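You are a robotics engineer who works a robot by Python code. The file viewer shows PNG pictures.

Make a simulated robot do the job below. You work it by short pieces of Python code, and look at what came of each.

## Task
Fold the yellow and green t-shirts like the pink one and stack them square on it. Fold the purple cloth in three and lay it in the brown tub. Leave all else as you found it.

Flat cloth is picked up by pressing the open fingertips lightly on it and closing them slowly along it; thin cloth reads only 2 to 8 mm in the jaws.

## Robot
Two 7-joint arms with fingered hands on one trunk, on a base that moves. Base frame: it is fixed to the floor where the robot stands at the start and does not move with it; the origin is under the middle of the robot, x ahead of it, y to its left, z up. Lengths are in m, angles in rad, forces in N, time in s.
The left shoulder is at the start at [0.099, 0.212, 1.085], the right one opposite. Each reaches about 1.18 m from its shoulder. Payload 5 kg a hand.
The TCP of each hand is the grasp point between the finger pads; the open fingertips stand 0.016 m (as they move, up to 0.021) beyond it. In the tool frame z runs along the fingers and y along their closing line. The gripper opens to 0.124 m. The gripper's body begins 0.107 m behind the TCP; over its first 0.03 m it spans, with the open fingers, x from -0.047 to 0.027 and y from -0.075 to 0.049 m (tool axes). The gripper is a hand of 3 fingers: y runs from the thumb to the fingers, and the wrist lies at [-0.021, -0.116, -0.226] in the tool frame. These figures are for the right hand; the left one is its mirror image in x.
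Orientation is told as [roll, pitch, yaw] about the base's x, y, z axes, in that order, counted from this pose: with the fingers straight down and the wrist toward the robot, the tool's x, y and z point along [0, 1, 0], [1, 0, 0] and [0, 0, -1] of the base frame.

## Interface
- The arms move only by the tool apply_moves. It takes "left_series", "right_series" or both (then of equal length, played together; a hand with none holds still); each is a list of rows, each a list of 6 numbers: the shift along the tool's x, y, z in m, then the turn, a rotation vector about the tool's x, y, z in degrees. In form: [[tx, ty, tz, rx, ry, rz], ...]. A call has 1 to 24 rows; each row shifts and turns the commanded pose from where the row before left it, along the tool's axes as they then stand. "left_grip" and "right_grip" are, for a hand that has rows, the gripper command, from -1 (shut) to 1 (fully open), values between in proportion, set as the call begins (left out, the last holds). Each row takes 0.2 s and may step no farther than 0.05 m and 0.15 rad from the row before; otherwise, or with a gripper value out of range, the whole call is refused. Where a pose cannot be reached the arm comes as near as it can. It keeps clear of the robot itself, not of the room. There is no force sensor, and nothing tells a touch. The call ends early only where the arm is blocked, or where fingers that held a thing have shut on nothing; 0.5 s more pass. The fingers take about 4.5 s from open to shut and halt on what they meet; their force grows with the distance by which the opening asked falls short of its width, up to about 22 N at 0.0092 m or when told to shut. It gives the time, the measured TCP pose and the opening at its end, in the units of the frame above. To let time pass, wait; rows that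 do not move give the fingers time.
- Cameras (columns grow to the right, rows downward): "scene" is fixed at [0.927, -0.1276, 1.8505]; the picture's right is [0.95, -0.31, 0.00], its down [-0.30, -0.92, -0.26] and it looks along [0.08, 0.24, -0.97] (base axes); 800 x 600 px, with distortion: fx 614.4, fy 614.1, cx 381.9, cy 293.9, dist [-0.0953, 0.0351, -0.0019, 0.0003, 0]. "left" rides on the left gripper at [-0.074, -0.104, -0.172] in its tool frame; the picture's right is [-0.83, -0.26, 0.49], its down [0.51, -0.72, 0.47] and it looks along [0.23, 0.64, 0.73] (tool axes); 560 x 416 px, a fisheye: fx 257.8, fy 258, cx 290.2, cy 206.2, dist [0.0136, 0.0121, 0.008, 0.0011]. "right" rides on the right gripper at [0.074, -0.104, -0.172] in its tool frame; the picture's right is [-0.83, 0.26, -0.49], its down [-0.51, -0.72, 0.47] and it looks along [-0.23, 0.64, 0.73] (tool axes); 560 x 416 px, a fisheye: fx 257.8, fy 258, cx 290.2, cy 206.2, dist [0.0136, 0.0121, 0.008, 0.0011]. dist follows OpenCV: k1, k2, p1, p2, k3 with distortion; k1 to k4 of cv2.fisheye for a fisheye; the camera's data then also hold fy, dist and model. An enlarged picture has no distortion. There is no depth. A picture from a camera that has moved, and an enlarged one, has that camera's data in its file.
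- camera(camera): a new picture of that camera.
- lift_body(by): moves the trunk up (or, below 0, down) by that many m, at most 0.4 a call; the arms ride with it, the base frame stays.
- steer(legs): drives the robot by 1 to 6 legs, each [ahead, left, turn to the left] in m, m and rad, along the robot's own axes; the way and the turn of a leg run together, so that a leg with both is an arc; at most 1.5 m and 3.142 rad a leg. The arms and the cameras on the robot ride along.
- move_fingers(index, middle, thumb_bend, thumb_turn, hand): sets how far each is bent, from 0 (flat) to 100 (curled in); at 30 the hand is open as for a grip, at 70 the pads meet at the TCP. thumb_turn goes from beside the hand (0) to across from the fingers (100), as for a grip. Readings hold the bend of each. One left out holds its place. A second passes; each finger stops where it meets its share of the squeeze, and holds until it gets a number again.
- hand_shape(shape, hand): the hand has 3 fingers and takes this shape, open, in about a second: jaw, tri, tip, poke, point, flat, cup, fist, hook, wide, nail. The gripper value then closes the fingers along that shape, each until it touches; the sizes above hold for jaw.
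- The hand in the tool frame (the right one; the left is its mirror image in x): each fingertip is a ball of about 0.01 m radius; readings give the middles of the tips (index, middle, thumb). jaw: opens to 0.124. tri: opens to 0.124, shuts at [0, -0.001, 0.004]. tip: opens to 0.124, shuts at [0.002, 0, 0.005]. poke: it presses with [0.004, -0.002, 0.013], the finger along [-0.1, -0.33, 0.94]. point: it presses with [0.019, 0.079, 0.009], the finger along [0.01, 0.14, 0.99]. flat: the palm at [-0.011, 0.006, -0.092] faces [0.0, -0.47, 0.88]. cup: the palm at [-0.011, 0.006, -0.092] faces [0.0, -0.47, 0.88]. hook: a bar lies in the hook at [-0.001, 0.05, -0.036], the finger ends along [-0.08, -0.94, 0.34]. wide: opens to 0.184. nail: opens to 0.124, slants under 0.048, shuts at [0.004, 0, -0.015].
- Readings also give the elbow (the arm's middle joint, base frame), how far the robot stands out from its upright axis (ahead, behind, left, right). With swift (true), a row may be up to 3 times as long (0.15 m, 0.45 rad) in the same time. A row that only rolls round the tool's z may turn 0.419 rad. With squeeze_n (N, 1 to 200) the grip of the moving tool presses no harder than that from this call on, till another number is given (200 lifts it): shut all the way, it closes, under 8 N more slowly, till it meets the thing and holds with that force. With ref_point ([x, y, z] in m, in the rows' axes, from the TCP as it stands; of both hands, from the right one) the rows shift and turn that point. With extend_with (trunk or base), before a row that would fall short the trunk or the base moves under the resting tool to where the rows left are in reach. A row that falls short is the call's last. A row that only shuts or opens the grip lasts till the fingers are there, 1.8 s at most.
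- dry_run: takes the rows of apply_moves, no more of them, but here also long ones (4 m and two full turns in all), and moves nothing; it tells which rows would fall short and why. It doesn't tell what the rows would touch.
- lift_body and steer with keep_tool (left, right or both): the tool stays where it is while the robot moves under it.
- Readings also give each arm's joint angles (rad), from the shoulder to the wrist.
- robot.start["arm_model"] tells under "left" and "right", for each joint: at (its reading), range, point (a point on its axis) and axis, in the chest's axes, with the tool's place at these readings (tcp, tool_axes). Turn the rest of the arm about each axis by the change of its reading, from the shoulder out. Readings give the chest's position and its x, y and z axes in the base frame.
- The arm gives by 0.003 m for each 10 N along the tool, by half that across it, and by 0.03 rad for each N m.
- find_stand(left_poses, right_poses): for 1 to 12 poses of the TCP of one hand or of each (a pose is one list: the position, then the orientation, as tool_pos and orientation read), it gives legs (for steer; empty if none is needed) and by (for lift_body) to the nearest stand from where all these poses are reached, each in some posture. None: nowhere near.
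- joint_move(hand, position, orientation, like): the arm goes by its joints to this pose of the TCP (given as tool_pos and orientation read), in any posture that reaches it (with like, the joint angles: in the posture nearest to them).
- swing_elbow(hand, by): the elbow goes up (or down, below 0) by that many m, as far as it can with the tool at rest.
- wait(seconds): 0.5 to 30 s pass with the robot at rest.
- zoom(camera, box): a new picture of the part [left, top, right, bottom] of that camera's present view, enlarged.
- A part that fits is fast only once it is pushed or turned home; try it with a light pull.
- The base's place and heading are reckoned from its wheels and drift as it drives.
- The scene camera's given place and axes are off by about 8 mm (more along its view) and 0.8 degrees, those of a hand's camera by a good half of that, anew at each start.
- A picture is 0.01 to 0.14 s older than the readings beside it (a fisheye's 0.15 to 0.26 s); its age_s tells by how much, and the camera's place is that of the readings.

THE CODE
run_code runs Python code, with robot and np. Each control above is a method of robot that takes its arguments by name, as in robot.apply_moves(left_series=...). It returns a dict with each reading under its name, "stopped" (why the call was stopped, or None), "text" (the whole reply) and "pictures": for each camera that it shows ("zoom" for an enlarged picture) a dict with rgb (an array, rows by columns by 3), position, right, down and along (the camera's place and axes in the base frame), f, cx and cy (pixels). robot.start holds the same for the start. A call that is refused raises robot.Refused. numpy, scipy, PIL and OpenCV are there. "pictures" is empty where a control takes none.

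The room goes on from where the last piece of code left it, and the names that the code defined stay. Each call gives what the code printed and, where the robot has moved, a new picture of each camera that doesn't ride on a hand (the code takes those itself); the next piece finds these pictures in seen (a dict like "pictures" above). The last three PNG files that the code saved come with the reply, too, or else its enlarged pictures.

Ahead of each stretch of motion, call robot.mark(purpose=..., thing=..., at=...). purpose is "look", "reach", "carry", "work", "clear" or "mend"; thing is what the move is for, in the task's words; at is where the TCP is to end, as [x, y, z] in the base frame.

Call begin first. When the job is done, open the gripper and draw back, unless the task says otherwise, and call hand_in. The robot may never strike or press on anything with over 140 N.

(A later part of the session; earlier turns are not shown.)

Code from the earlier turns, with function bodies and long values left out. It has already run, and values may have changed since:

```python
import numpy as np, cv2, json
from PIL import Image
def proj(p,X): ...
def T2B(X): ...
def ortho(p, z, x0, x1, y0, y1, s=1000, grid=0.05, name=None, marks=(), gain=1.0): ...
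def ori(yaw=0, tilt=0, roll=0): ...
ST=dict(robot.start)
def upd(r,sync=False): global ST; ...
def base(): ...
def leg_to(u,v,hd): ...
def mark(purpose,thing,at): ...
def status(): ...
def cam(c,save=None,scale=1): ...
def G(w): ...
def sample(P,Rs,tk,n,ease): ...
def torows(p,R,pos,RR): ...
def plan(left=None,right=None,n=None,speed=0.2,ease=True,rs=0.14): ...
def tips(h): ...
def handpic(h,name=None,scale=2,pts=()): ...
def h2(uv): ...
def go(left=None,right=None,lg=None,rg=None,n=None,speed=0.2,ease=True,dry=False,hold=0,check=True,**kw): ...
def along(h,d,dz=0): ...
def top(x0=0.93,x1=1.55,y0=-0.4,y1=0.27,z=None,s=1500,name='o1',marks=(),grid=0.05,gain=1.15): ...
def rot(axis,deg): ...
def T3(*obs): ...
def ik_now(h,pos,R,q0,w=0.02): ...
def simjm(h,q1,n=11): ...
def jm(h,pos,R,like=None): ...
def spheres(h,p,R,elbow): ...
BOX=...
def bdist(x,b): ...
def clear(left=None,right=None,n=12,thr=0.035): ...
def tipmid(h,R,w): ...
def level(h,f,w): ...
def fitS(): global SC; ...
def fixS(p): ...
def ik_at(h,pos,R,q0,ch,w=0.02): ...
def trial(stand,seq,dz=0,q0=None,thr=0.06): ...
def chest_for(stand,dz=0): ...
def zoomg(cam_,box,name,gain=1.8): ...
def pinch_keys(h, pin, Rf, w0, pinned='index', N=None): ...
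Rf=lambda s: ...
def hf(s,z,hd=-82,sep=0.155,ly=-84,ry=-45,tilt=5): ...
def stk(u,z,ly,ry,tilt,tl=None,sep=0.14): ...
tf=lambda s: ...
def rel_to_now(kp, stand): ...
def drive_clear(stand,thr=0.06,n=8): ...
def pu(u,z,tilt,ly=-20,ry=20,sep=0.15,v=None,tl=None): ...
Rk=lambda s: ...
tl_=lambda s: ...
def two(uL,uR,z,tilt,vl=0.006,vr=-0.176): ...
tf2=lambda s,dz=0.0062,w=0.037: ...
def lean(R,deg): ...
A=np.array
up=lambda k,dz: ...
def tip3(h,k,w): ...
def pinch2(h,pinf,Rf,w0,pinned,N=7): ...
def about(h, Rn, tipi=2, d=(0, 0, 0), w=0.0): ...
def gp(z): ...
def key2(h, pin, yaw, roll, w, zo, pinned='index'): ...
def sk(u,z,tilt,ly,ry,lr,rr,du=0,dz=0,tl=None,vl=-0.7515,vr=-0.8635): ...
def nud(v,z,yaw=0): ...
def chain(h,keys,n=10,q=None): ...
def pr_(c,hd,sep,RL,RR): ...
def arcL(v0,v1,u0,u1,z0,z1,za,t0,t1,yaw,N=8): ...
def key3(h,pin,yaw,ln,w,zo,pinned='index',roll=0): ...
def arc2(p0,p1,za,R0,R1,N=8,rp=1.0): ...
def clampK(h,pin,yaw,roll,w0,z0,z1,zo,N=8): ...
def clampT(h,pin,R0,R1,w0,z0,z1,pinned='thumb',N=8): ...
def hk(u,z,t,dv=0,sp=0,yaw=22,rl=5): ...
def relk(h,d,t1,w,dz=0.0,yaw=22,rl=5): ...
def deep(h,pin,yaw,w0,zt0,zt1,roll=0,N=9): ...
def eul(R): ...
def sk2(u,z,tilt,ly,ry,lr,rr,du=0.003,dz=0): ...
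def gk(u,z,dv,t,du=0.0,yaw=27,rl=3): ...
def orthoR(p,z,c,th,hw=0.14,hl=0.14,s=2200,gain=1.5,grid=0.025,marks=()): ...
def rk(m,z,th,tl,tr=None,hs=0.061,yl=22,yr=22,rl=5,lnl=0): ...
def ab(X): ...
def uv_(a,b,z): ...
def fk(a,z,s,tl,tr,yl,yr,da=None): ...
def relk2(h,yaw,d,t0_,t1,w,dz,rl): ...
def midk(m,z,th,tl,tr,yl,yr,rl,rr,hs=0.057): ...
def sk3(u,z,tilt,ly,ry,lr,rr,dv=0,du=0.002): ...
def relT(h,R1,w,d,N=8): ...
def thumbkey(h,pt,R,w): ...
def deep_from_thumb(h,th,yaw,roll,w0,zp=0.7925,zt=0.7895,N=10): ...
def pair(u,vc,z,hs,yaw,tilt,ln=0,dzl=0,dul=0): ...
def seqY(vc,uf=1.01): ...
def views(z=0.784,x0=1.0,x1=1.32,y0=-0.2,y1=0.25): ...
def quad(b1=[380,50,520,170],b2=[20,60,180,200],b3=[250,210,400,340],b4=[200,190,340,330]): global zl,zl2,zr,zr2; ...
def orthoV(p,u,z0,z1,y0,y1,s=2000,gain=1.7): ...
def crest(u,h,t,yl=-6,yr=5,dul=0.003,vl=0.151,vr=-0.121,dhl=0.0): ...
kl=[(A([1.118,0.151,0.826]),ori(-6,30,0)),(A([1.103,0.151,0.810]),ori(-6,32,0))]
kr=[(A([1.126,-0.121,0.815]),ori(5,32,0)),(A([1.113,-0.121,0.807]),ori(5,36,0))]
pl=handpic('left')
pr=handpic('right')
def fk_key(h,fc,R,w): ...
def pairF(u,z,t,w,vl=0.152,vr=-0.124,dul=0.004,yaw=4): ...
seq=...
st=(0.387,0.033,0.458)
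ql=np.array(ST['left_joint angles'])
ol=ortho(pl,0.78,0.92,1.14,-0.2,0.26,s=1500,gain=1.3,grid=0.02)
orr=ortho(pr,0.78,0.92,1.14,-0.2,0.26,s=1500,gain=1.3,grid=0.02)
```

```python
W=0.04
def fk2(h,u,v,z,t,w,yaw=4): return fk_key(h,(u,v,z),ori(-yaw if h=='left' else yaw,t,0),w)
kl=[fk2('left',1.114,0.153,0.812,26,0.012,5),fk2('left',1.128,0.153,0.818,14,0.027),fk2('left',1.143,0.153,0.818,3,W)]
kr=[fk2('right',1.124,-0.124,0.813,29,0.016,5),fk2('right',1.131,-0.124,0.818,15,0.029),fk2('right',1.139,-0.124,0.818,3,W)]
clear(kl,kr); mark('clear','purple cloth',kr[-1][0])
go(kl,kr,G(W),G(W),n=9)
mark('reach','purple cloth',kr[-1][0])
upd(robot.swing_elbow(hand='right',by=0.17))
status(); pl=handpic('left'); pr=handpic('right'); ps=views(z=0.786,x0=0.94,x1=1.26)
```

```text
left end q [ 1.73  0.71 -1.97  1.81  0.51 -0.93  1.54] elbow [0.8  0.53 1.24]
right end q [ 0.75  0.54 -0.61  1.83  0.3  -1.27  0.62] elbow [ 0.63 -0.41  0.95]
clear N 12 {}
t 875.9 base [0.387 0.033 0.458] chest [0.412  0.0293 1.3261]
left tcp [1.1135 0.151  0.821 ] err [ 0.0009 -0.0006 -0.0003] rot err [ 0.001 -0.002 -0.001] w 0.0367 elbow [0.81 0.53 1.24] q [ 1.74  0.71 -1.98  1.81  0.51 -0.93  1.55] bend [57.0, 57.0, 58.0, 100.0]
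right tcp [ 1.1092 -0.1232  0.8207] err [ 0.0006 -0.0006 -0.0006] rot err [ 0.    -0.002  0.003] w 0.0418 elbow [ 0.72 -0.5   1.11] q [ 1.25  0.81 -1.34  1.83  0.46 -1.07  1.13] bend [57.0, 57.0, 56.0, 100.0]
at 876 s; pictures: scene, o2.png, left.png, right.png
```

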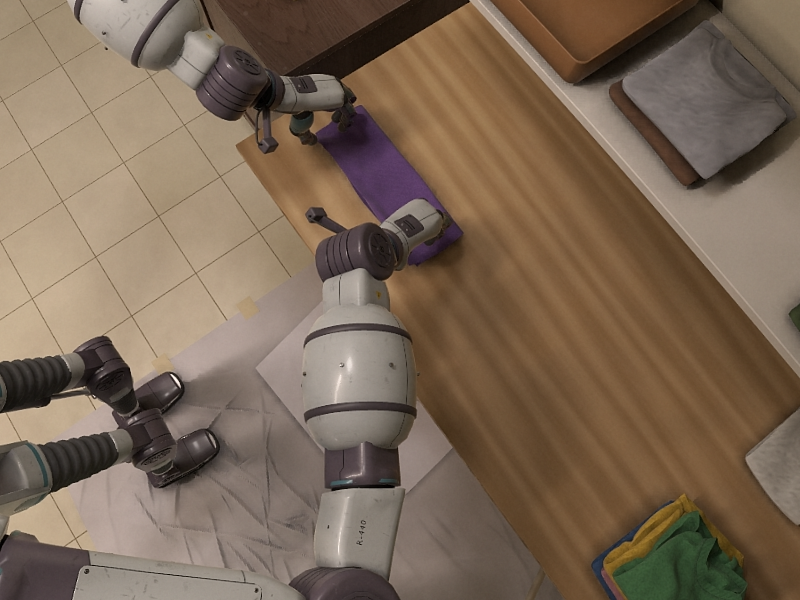

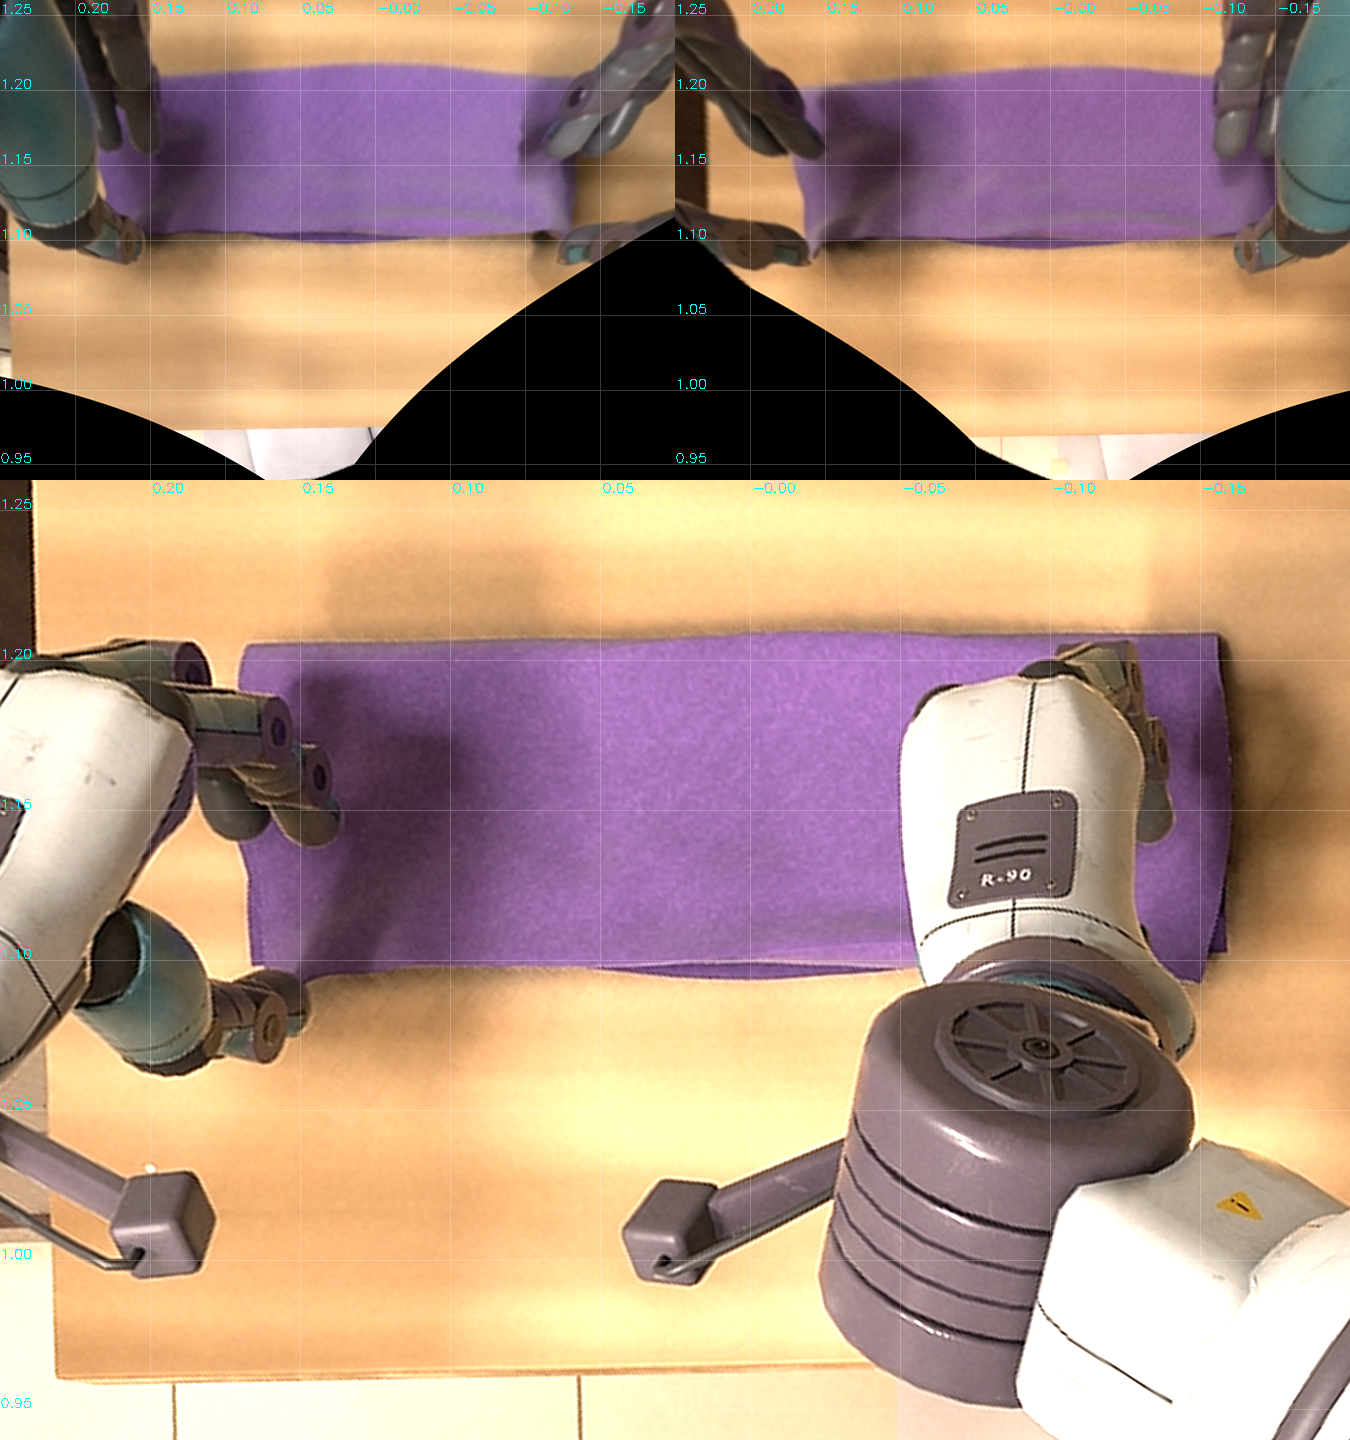

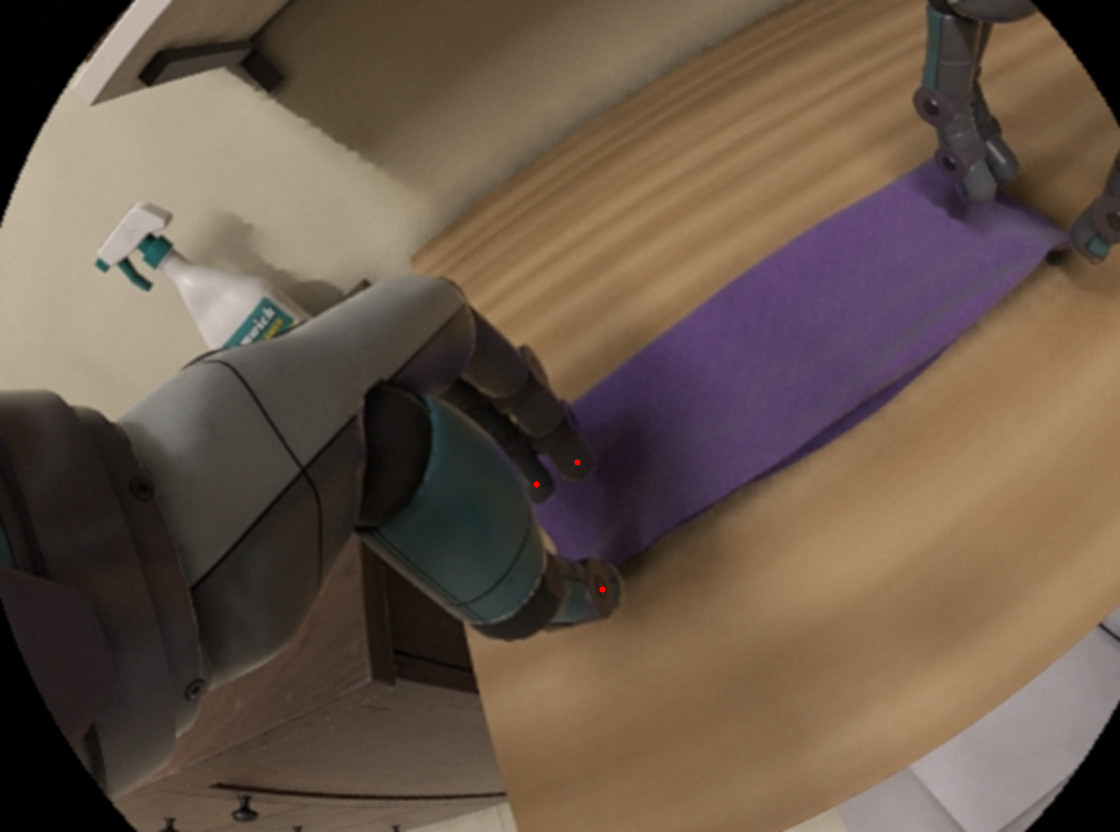

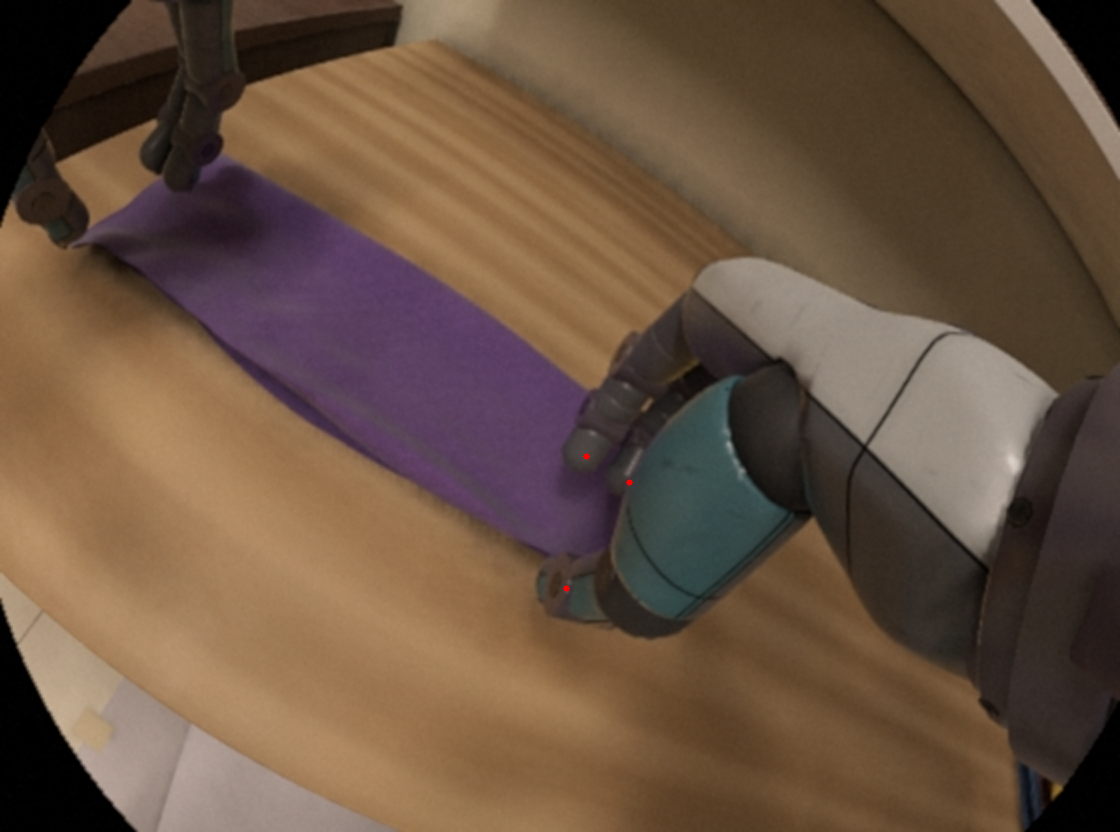

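```python
import inspect
status()
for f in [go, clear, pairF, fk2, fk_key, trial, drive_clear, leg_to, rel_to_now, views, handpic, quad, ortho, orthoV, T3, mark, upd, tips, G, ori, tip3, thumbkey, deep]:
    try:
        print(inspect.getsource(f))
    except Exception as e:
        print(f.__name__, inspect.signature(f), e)
print(BOX)
```

```text
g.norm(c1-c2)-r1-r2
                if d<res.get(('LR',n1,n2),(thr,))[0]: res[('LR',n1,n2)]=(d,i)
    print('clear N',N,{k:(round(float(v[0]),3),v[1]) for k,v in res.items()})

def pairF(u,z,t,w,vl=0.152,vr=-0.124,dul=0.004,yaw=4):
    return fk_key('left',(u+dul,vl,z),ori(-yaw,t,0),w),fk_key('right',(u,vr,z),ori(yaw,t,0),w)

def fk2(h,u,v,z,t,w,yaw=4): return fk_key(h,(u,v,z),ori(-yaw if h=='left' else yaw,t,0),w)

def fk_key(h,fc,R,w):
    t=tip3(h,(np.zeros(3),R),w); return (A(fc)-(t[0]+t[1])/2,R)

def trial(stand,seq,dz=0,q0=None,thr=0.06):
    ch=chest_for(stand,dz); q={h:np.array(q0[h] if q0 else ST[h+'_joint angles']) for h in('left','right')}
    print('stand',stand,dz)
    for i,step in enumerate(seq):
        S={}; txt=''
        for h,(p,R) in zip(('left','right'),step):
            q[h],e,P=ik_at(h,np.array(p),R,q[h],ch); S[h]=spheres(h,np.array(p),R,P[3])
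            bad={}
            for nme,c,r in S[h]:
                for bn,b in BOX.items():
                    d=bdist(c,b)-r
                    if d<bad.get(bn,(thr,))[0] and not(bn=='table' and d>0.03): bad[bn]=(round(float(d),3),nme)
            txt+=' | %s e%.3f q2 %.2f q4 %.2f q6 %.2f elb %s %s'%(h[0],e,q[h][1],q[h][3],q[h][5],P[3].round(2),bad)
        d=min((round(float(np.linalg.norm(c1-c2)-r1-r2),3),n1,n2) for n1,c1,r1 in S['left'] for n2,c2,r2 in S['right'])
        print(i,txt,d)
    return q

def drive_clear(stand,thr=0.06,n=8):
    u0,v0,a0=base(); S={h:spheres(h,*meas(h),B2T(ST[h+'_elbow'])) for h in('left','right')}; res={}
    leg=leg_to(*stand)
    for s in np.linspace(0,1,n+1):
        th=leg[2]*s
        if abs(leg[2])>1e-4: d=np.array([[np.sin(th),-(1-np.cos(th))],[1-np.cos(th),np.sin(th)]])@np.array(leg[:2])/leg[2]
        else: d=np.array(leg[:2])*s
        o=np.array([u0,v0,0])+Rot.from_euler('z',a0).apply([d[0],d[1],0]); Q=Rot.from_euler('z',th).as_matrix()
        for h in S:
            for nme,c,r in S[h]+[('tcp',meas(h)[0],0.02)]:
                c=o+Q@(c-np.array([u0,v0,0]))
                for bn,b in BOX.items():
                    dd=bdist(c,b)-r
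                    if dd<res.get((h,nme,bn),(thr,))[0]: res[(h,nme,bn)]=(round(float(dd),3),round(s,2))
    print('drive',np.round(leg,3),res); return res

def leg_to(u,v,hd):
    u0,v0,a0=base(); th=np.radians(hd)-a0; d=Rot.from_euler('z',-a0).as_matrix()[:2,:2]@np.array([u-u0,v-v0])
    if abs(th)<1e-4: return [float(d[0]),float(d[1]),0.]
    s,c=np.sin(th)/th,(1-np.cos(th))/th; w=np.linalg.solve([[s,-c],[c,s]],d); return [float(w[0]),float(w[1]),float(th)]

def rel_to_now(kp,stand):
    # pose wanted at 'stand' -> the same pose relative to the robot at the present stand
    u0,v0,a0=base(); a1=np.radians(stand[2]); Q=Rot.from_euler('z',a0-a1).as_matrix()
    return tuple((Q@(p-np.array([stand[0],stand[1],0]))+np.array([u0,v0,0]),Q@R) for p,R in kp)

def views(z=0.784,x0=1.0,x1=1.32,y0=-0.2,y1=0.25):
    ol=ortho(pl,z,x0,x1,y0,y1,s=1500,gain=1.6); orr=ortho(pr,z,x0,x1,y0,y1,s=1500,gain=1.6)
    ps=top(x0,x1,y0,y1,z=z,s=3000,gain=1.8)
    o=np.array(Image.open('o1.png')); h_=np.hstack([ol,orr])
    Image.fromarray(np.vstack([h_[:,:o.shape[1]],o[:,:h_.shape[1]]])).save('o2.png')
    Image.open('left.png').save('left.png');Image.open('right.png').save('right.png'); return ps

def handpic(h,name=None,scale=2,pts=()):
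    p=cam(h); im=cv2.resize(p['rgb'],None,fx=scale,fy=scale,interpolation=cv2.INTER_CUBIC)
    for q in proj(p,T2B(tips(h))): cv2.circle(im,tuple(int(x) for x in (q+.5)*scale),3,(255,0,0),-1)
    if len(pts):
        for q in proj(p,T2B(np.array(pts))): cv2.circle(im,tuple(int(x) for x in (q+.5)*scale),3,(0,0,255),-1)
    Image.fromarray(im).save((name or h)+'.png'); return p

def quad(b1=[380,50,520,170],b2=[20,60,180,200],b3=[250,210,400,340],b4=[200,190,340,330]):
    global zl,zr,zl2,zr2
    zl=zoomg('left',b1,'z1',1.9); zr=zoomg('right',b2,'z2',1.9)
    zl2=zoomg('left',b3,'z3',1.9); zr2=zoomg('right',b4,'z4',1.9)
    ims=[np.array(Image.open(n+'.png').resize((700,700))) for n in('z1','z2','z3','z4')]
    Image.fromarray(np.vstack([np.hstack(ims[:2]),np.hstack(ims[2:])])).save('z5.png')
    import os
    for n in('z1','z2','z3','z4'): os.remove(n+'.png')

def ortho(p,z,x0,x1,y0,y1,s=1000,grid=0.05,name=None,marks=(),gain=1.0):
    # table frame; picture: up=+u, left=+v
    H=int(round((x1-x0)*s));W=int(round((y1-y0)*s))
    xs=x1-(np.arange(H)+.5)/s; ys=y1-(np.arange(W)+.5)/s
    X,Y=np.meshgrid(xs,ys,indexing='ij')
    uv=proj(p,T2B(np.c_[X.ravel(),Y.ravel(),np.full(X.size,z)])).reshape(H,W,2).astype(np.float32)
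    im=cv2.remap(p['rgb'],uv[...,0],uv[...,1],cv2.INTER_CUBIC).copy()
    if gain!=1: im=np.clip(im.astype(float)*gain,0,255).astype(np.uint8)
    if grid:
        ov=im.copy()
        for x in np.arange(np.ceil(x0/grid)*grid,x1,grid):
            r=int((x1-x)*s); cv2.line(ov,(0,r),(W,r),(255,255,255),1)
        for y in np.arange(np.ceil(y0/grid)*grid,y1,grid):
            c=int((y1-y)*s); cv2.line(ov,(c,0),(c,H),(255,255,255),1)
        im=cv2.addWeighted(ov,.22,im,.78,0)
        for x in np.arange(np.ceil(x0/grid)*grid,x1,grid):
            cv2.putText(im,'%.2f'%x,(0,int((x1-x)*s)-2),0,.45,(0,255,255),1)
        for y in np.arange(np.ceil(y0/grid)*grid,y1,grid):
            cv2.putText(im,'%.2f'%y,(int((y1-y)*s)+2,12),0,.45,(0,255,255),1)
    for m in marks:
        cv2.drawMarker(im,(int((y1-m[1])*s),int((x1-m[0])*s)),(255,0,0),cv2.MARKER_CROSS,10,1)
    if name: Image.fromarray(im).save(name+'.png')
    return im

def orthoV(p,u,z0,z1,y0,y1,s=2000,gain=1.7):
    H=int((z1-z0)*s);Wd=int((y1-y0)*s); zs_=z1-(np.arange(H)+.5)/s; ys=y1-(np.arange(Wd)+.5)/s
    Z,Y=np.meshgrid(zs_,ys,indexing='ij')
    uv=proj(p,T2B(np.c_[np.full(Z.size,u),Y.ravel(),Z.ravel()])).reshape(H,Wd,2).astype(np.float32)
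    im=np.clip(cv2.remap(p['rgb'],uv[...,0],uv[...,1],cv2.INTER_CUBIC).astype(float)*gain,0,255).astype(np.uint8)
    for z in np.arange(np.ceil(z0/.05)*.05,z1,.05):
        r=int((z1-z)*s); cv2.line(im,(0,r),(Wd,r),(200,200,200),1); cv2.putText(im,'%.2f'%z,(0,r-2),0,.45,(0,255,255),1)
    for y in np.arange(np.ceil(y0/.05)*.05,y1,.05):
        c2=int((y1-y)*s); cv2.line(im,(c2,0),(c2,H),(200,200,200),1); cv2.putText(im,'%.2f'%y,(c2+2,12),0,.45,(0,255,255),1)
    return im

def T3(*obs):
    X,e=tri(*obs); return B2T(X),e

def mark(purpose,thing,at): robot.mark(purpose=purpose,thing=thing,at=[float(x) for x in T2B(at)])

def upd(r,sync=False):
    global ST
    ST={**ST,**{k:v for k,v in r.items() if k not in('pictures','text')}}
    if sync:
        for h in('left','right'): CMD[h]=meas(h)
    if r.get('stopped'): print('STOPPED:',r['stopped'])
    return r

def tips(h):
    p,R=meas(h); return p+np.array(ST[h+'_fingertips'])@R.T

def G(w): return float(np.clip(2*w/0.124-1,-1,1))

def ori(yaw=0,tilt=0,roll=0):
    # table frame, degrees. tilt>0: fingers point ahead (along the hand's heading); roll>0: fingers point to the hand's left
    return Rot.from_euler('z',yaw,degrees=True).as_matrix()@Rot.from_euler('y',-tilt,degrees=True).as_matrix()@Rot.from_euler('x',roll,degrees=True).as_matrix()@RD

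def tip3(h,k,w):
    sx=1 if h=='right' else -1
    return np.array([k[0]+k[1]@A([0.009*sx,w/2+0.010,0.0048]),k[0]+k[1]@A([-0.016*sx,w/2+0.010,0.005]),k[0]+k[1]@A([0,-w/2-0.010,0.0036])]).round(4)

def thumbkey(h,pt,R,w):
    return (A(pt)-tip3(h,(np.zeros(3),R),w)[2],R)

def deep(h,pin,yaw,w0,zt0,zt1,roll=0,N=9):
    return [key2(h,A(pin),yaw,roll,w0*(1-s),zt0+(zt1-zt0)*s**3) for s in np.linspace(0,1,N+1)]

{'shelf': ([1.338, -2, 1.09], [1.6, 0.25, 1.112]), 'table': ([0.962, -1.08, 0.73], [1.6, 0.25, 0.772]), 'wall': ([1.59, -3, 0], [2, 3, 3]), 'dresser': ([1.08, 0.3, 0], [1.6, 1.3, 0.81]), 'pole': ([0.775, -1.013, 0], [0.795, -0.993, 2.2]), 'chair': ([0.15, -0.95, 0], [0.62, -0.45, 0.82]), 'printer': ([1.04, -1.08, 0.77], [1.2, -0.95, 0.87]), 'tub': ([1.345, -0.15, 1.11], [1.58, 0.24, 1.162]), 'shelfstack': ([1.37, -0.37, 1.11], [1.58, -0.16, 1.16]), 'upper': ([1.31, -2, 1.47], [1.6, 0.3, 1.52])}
at 876 s; pictures: none, as the robot has not moved
```

```python
status()
pl=handpic('left');pr=handpic('right')
ps=views(0.786,0.93,1.28,-0.2,0.25)
```

```text
t 875.9 base [0.387 0.033 0.458] chest [0.412  0.0293 1.3261]
left tcp [1.1135 0.151  0.821 ] err [ 0.0009 -0.0006 -0.0003] rot err [ 0.001 -0.002 -0.001] w 0.0367 elbow [0.81 0.53 1.24] q [ 1.74  0.71 -1.98  1.81  0.51 -0.93  1.55] bend [57.0, 57.0, 58.0, 100.0]
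right tcp [ 1.1092 -0.1232  0.8207] err [ 0.0006 -0.0006 -0.0006] rot err [ 0.    -0.002  0.003] w 0.0418 elbow [ 0.72 -0.5   1.11] q [ 1.25  0.81 -1.34  1.83  0.46 -1.07  1.13] bend [57.0, 57.0, 56.0, 100.0]
at 876 s; pictures: o2.png, left.png, right.png
```

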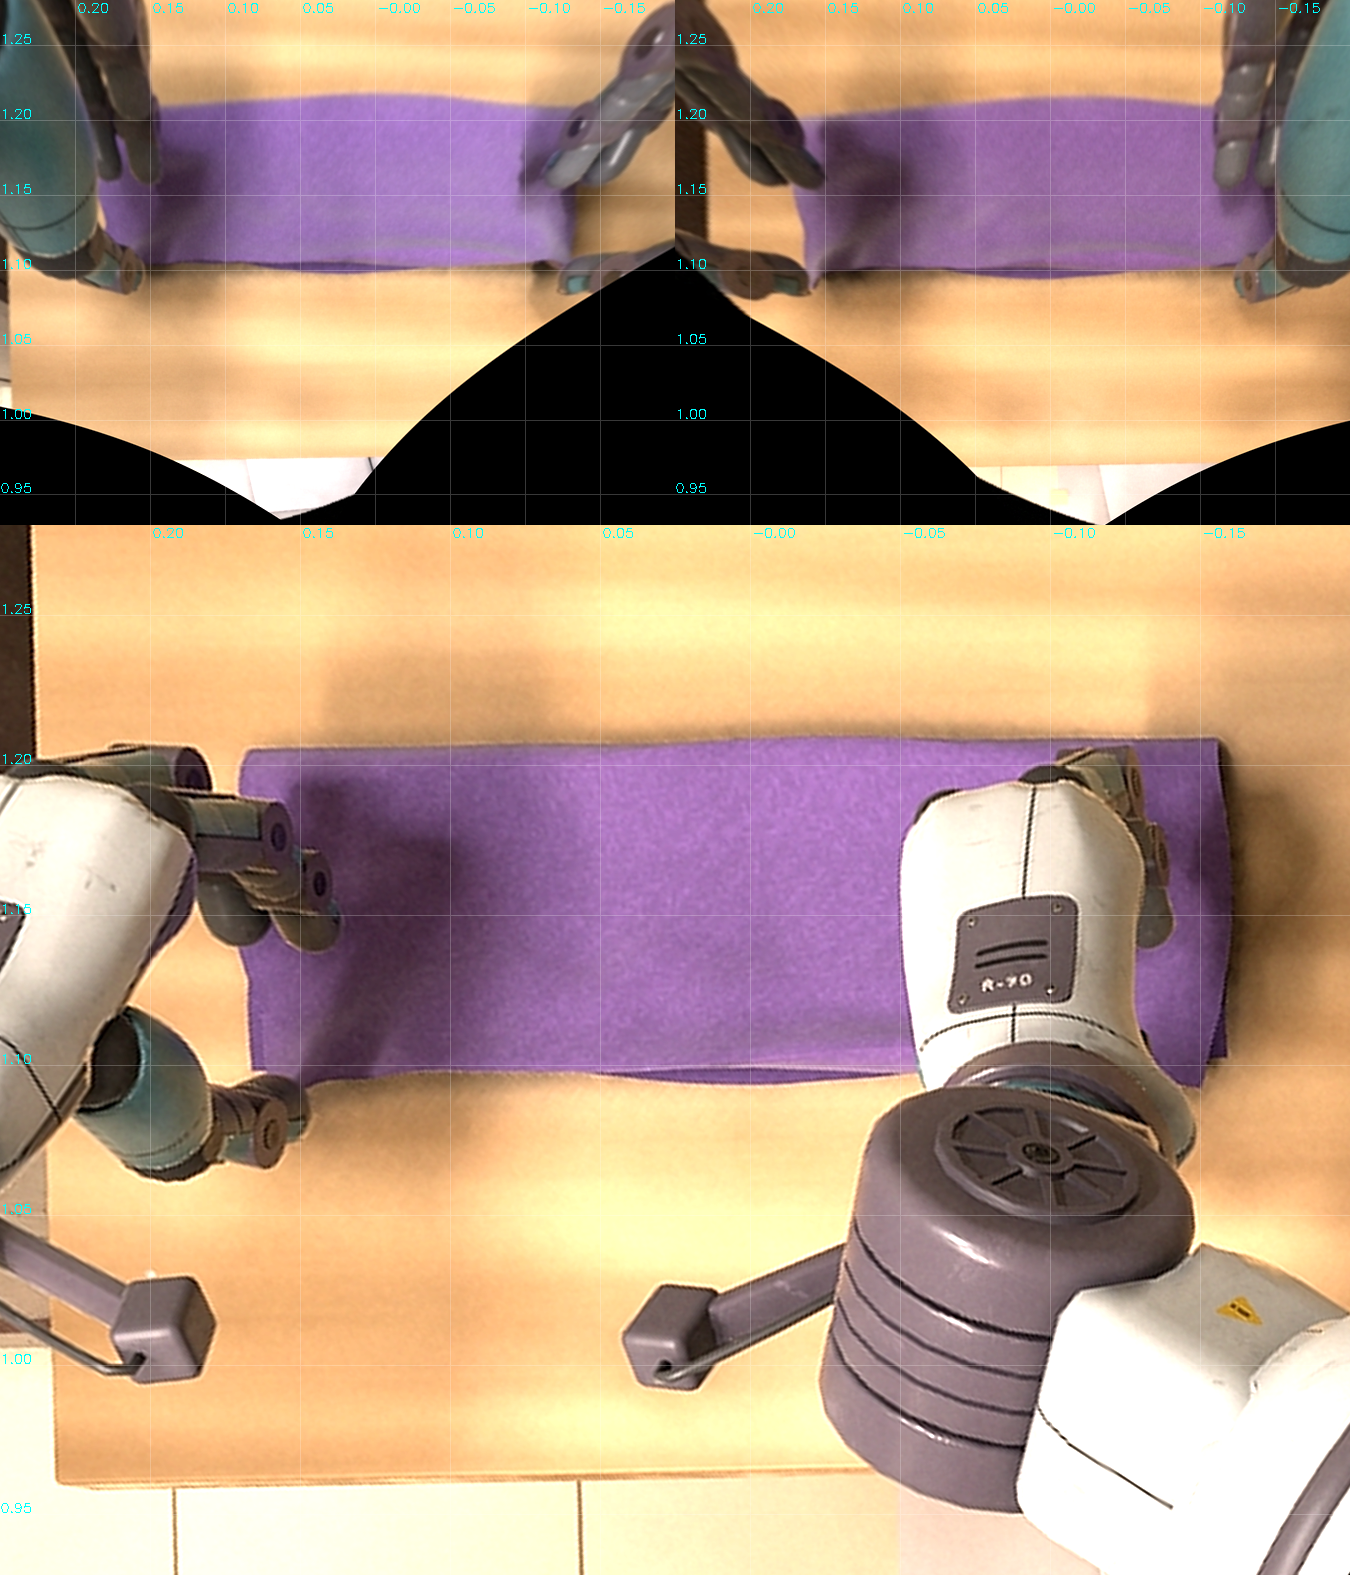

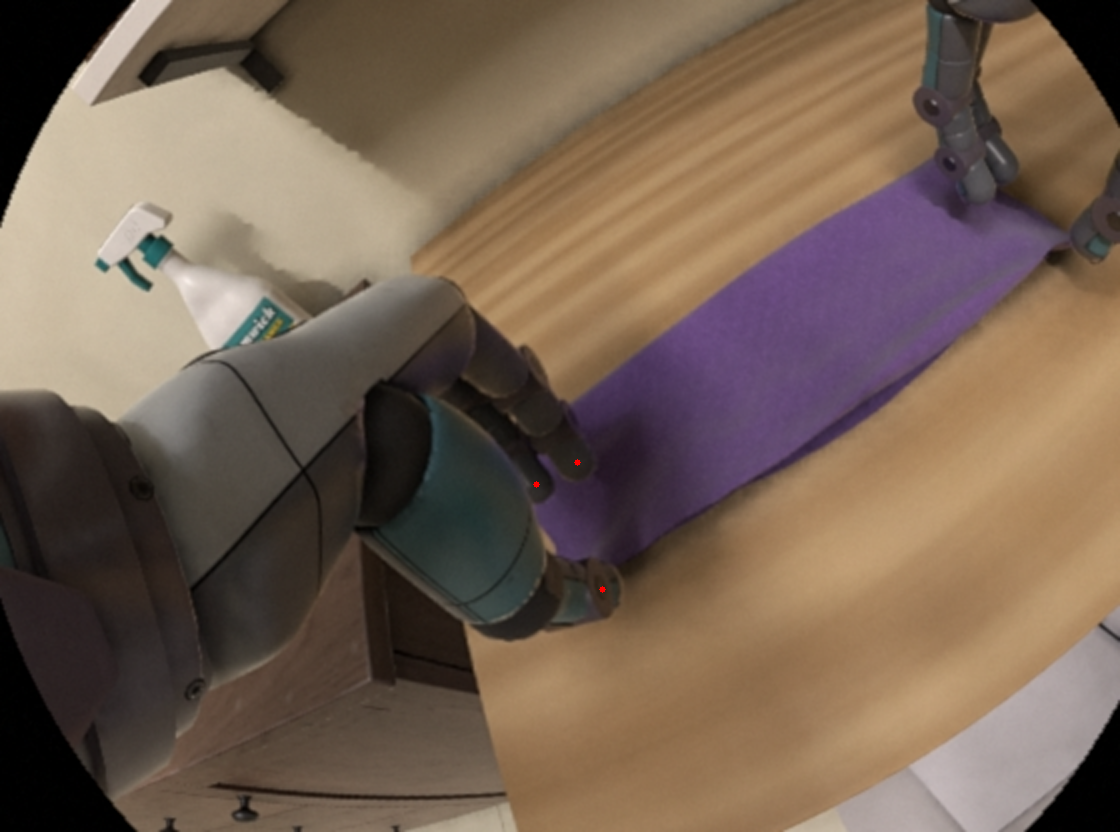

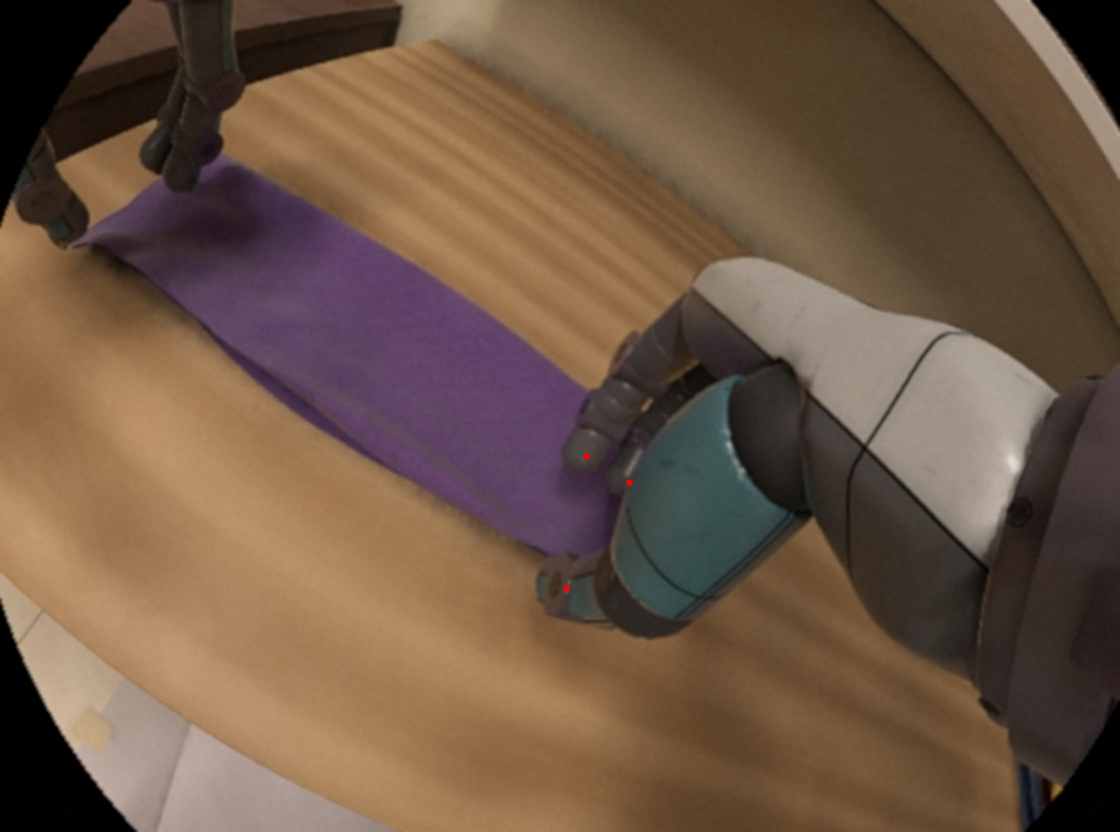

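```python
quad([460,60,560,160],[0,60,140,170],[250,220,370,340],[230,210,350,330])
print(tips('left').round(4),tips('right').round(4))
```

```text
[[1.1416 0.1415 0.8178]
 [1.1449 0.1644 0.8174]
 [1.0827 0.1524 0.8152]] [[ 1.1387 -0.1123  0.8178]
 [ 1.1407 -0.1365  0.8172]
 [ 1.0782 -0.1258  0.8159]]
at 876 s; pictures: z5.png
```

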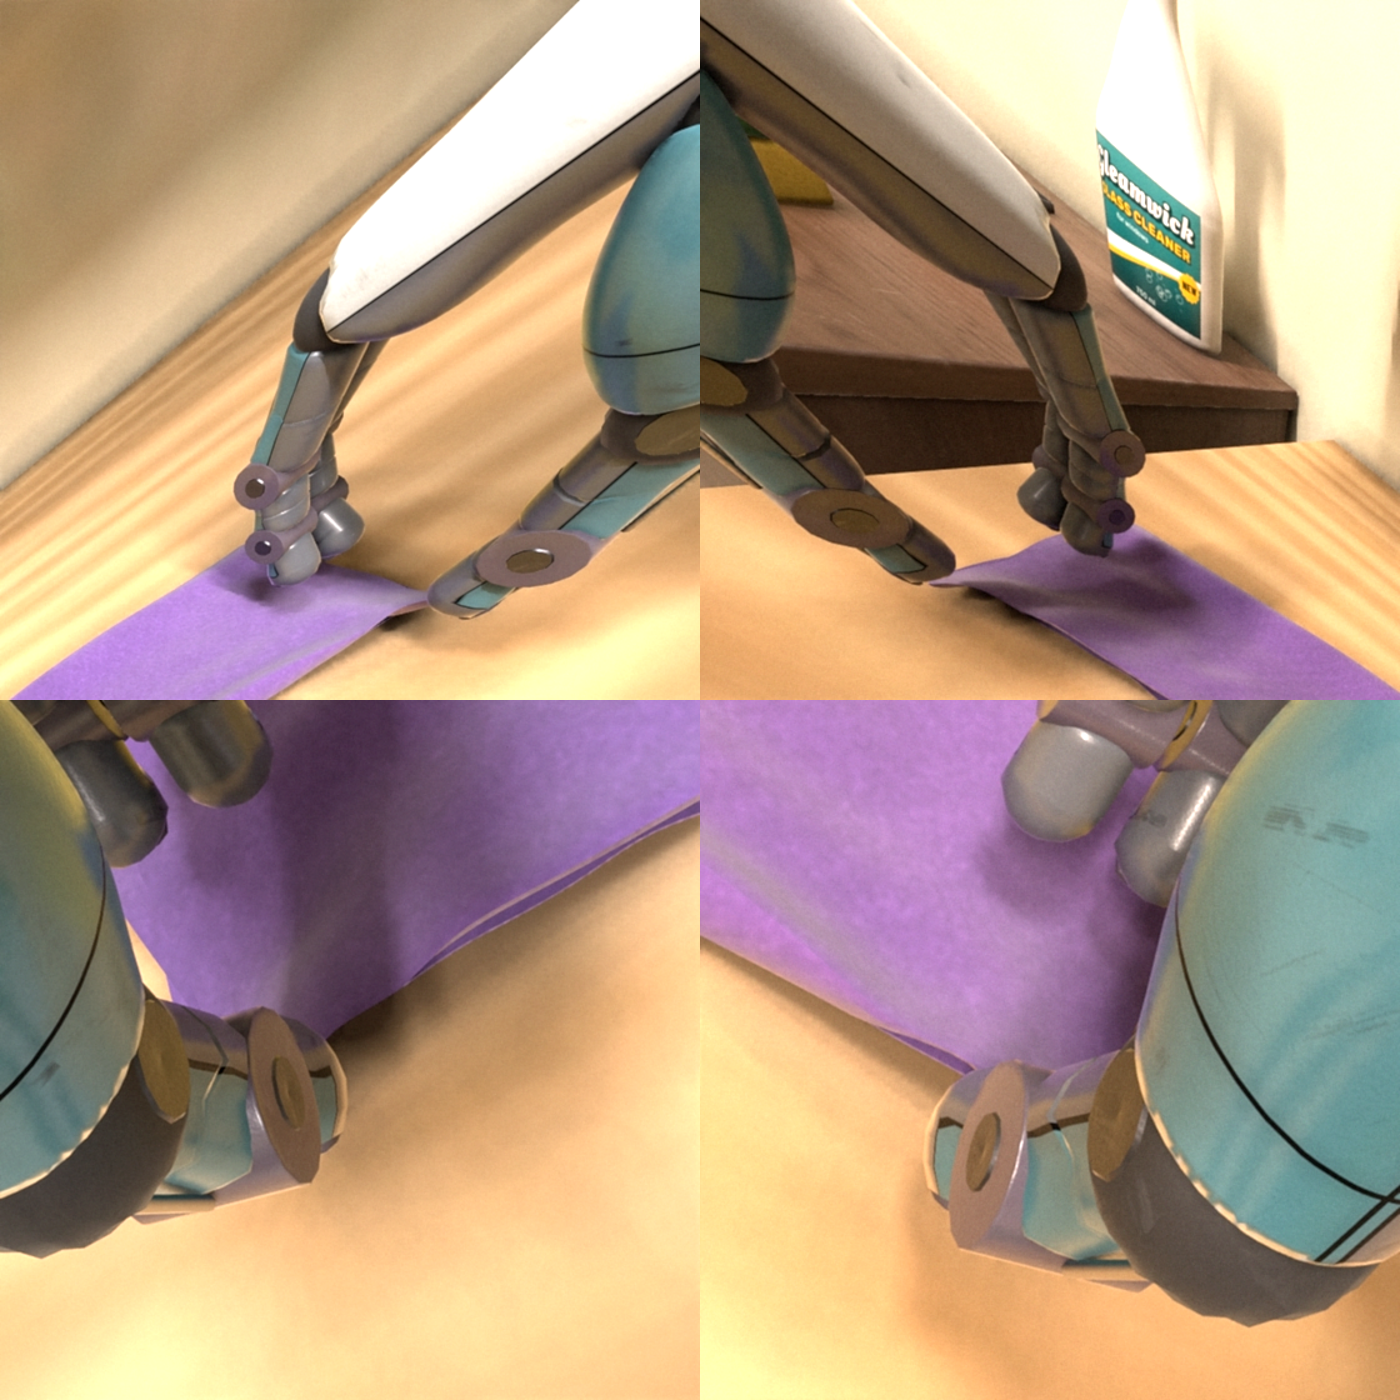

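```python
zl=zoomg('left',[515,105,555,145],'z1',1.9); zr=zoomg('right',[20,100,70,150],'z2',1.9)
ps=cam('scene')
for nm,pt in (('L',(1.09,0.15,0.80)),('R',(1.09,-0.13,0.80))):
    print(nm,proj(ps,T2B(np.array([pt]))))
```

```text
L [[320.1097 138.1672]]
R [[406.2088 251.5415]]
at 876 s; pictures: z1.png, z2.png
```

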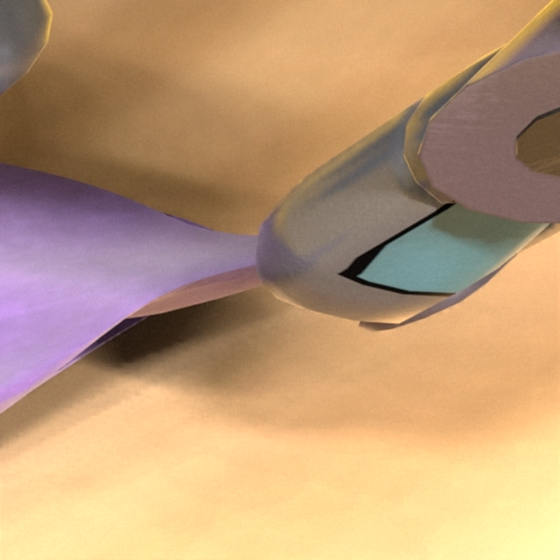

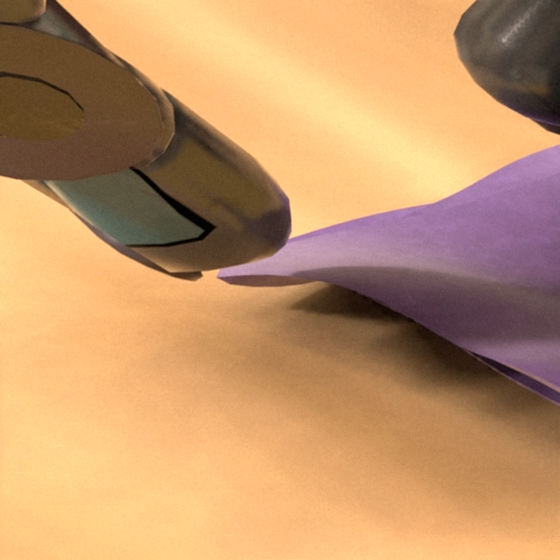

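```python
W=0.05
k1=pairF(1.139,0.794,0,W); k2=pairF(1.03,0.794,0,W)
clear([k1[0],k2[0]],[k1[1],k2[1]])
print(tip3('left',k1[0],W),tip3('right',k1[1],W))
```

```text
left end q [ 1.68  0.79 -2.01  2.03  0.41 -1.07  1.65] elbow [0.78 0.56 1.23]
right end q [ 1.15  0.91 -1.37  2.05  0.37 -1.17  1.25] elbow [ 0.67 -0.54  1.11]
clear N 12 {}
[[1.1421 0.1395 0.7941]
 [1.1439 0.1645 0.7939]
 [1.0729 0.1534 0.7953]] [[ 1.1381 -0.1115  0.7941]
 [ 1.1399 -0.1365  0.7939]
 [ 1.0689 -0.1254  0.7953]]
at 876 s; pictures: none, as the robot has not moved
```

```python
mark('reach','purple cloth',(k1[0][0]+k1[1][0])/2)
go([k1[0]],[k1[1]],lg=G(W),rg=G(W),n=4,speed=0.06)
status(); print(tips('left').round(4),tips('right').round(4))
pl=handpic('left');pr=handpic('right')
quad([460,60,560,160],[0,60,140,170],[250,200,370,340],[230,200,350,340])
```

```text
t 877.3 base [0.387 0.033 0.458] chest [0.4118 0.0293 1.3261]
left tcp [1.1088 0.1503 0.7986] err [ 0.001  -0.0006 -0.0003] rot err [-0.    -0.002 -0.001] w 0.0462 elbow [0.81 0.52 1.24] q [ 1.72  0.69 -1.98  1.77  0.56 -0.91  1.51] bend [54.0, 54.0, 55.0, 100.0]
right tcp [ 1.1046 -0.123   0.798 ] err [ 0.0007 -0.0001 -0.0009] rot err [-0.002 -0.002  0.003] w 0.0504 elbow [ 0.72 -0.5   1.1 ] q [ 1.24  0.79 -1.34  1.79  0.5  -1.07  1.1 ] bend [54.0, 54.0, 53.0, 100.0]
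[[1.1426 0.1399 0.7936]
 [1.1444 0.1641 0.7936]
 [1.0724 0.1534 0.7949]] [[ 1.1376 -0.1113  0.7928]
 [ 1.1399 -0.1351  0.7924]
 [ 1.0692 -0.1255  0.7943]]
at 877 s; pictures: scene, left.png, right.png, z5.png
```

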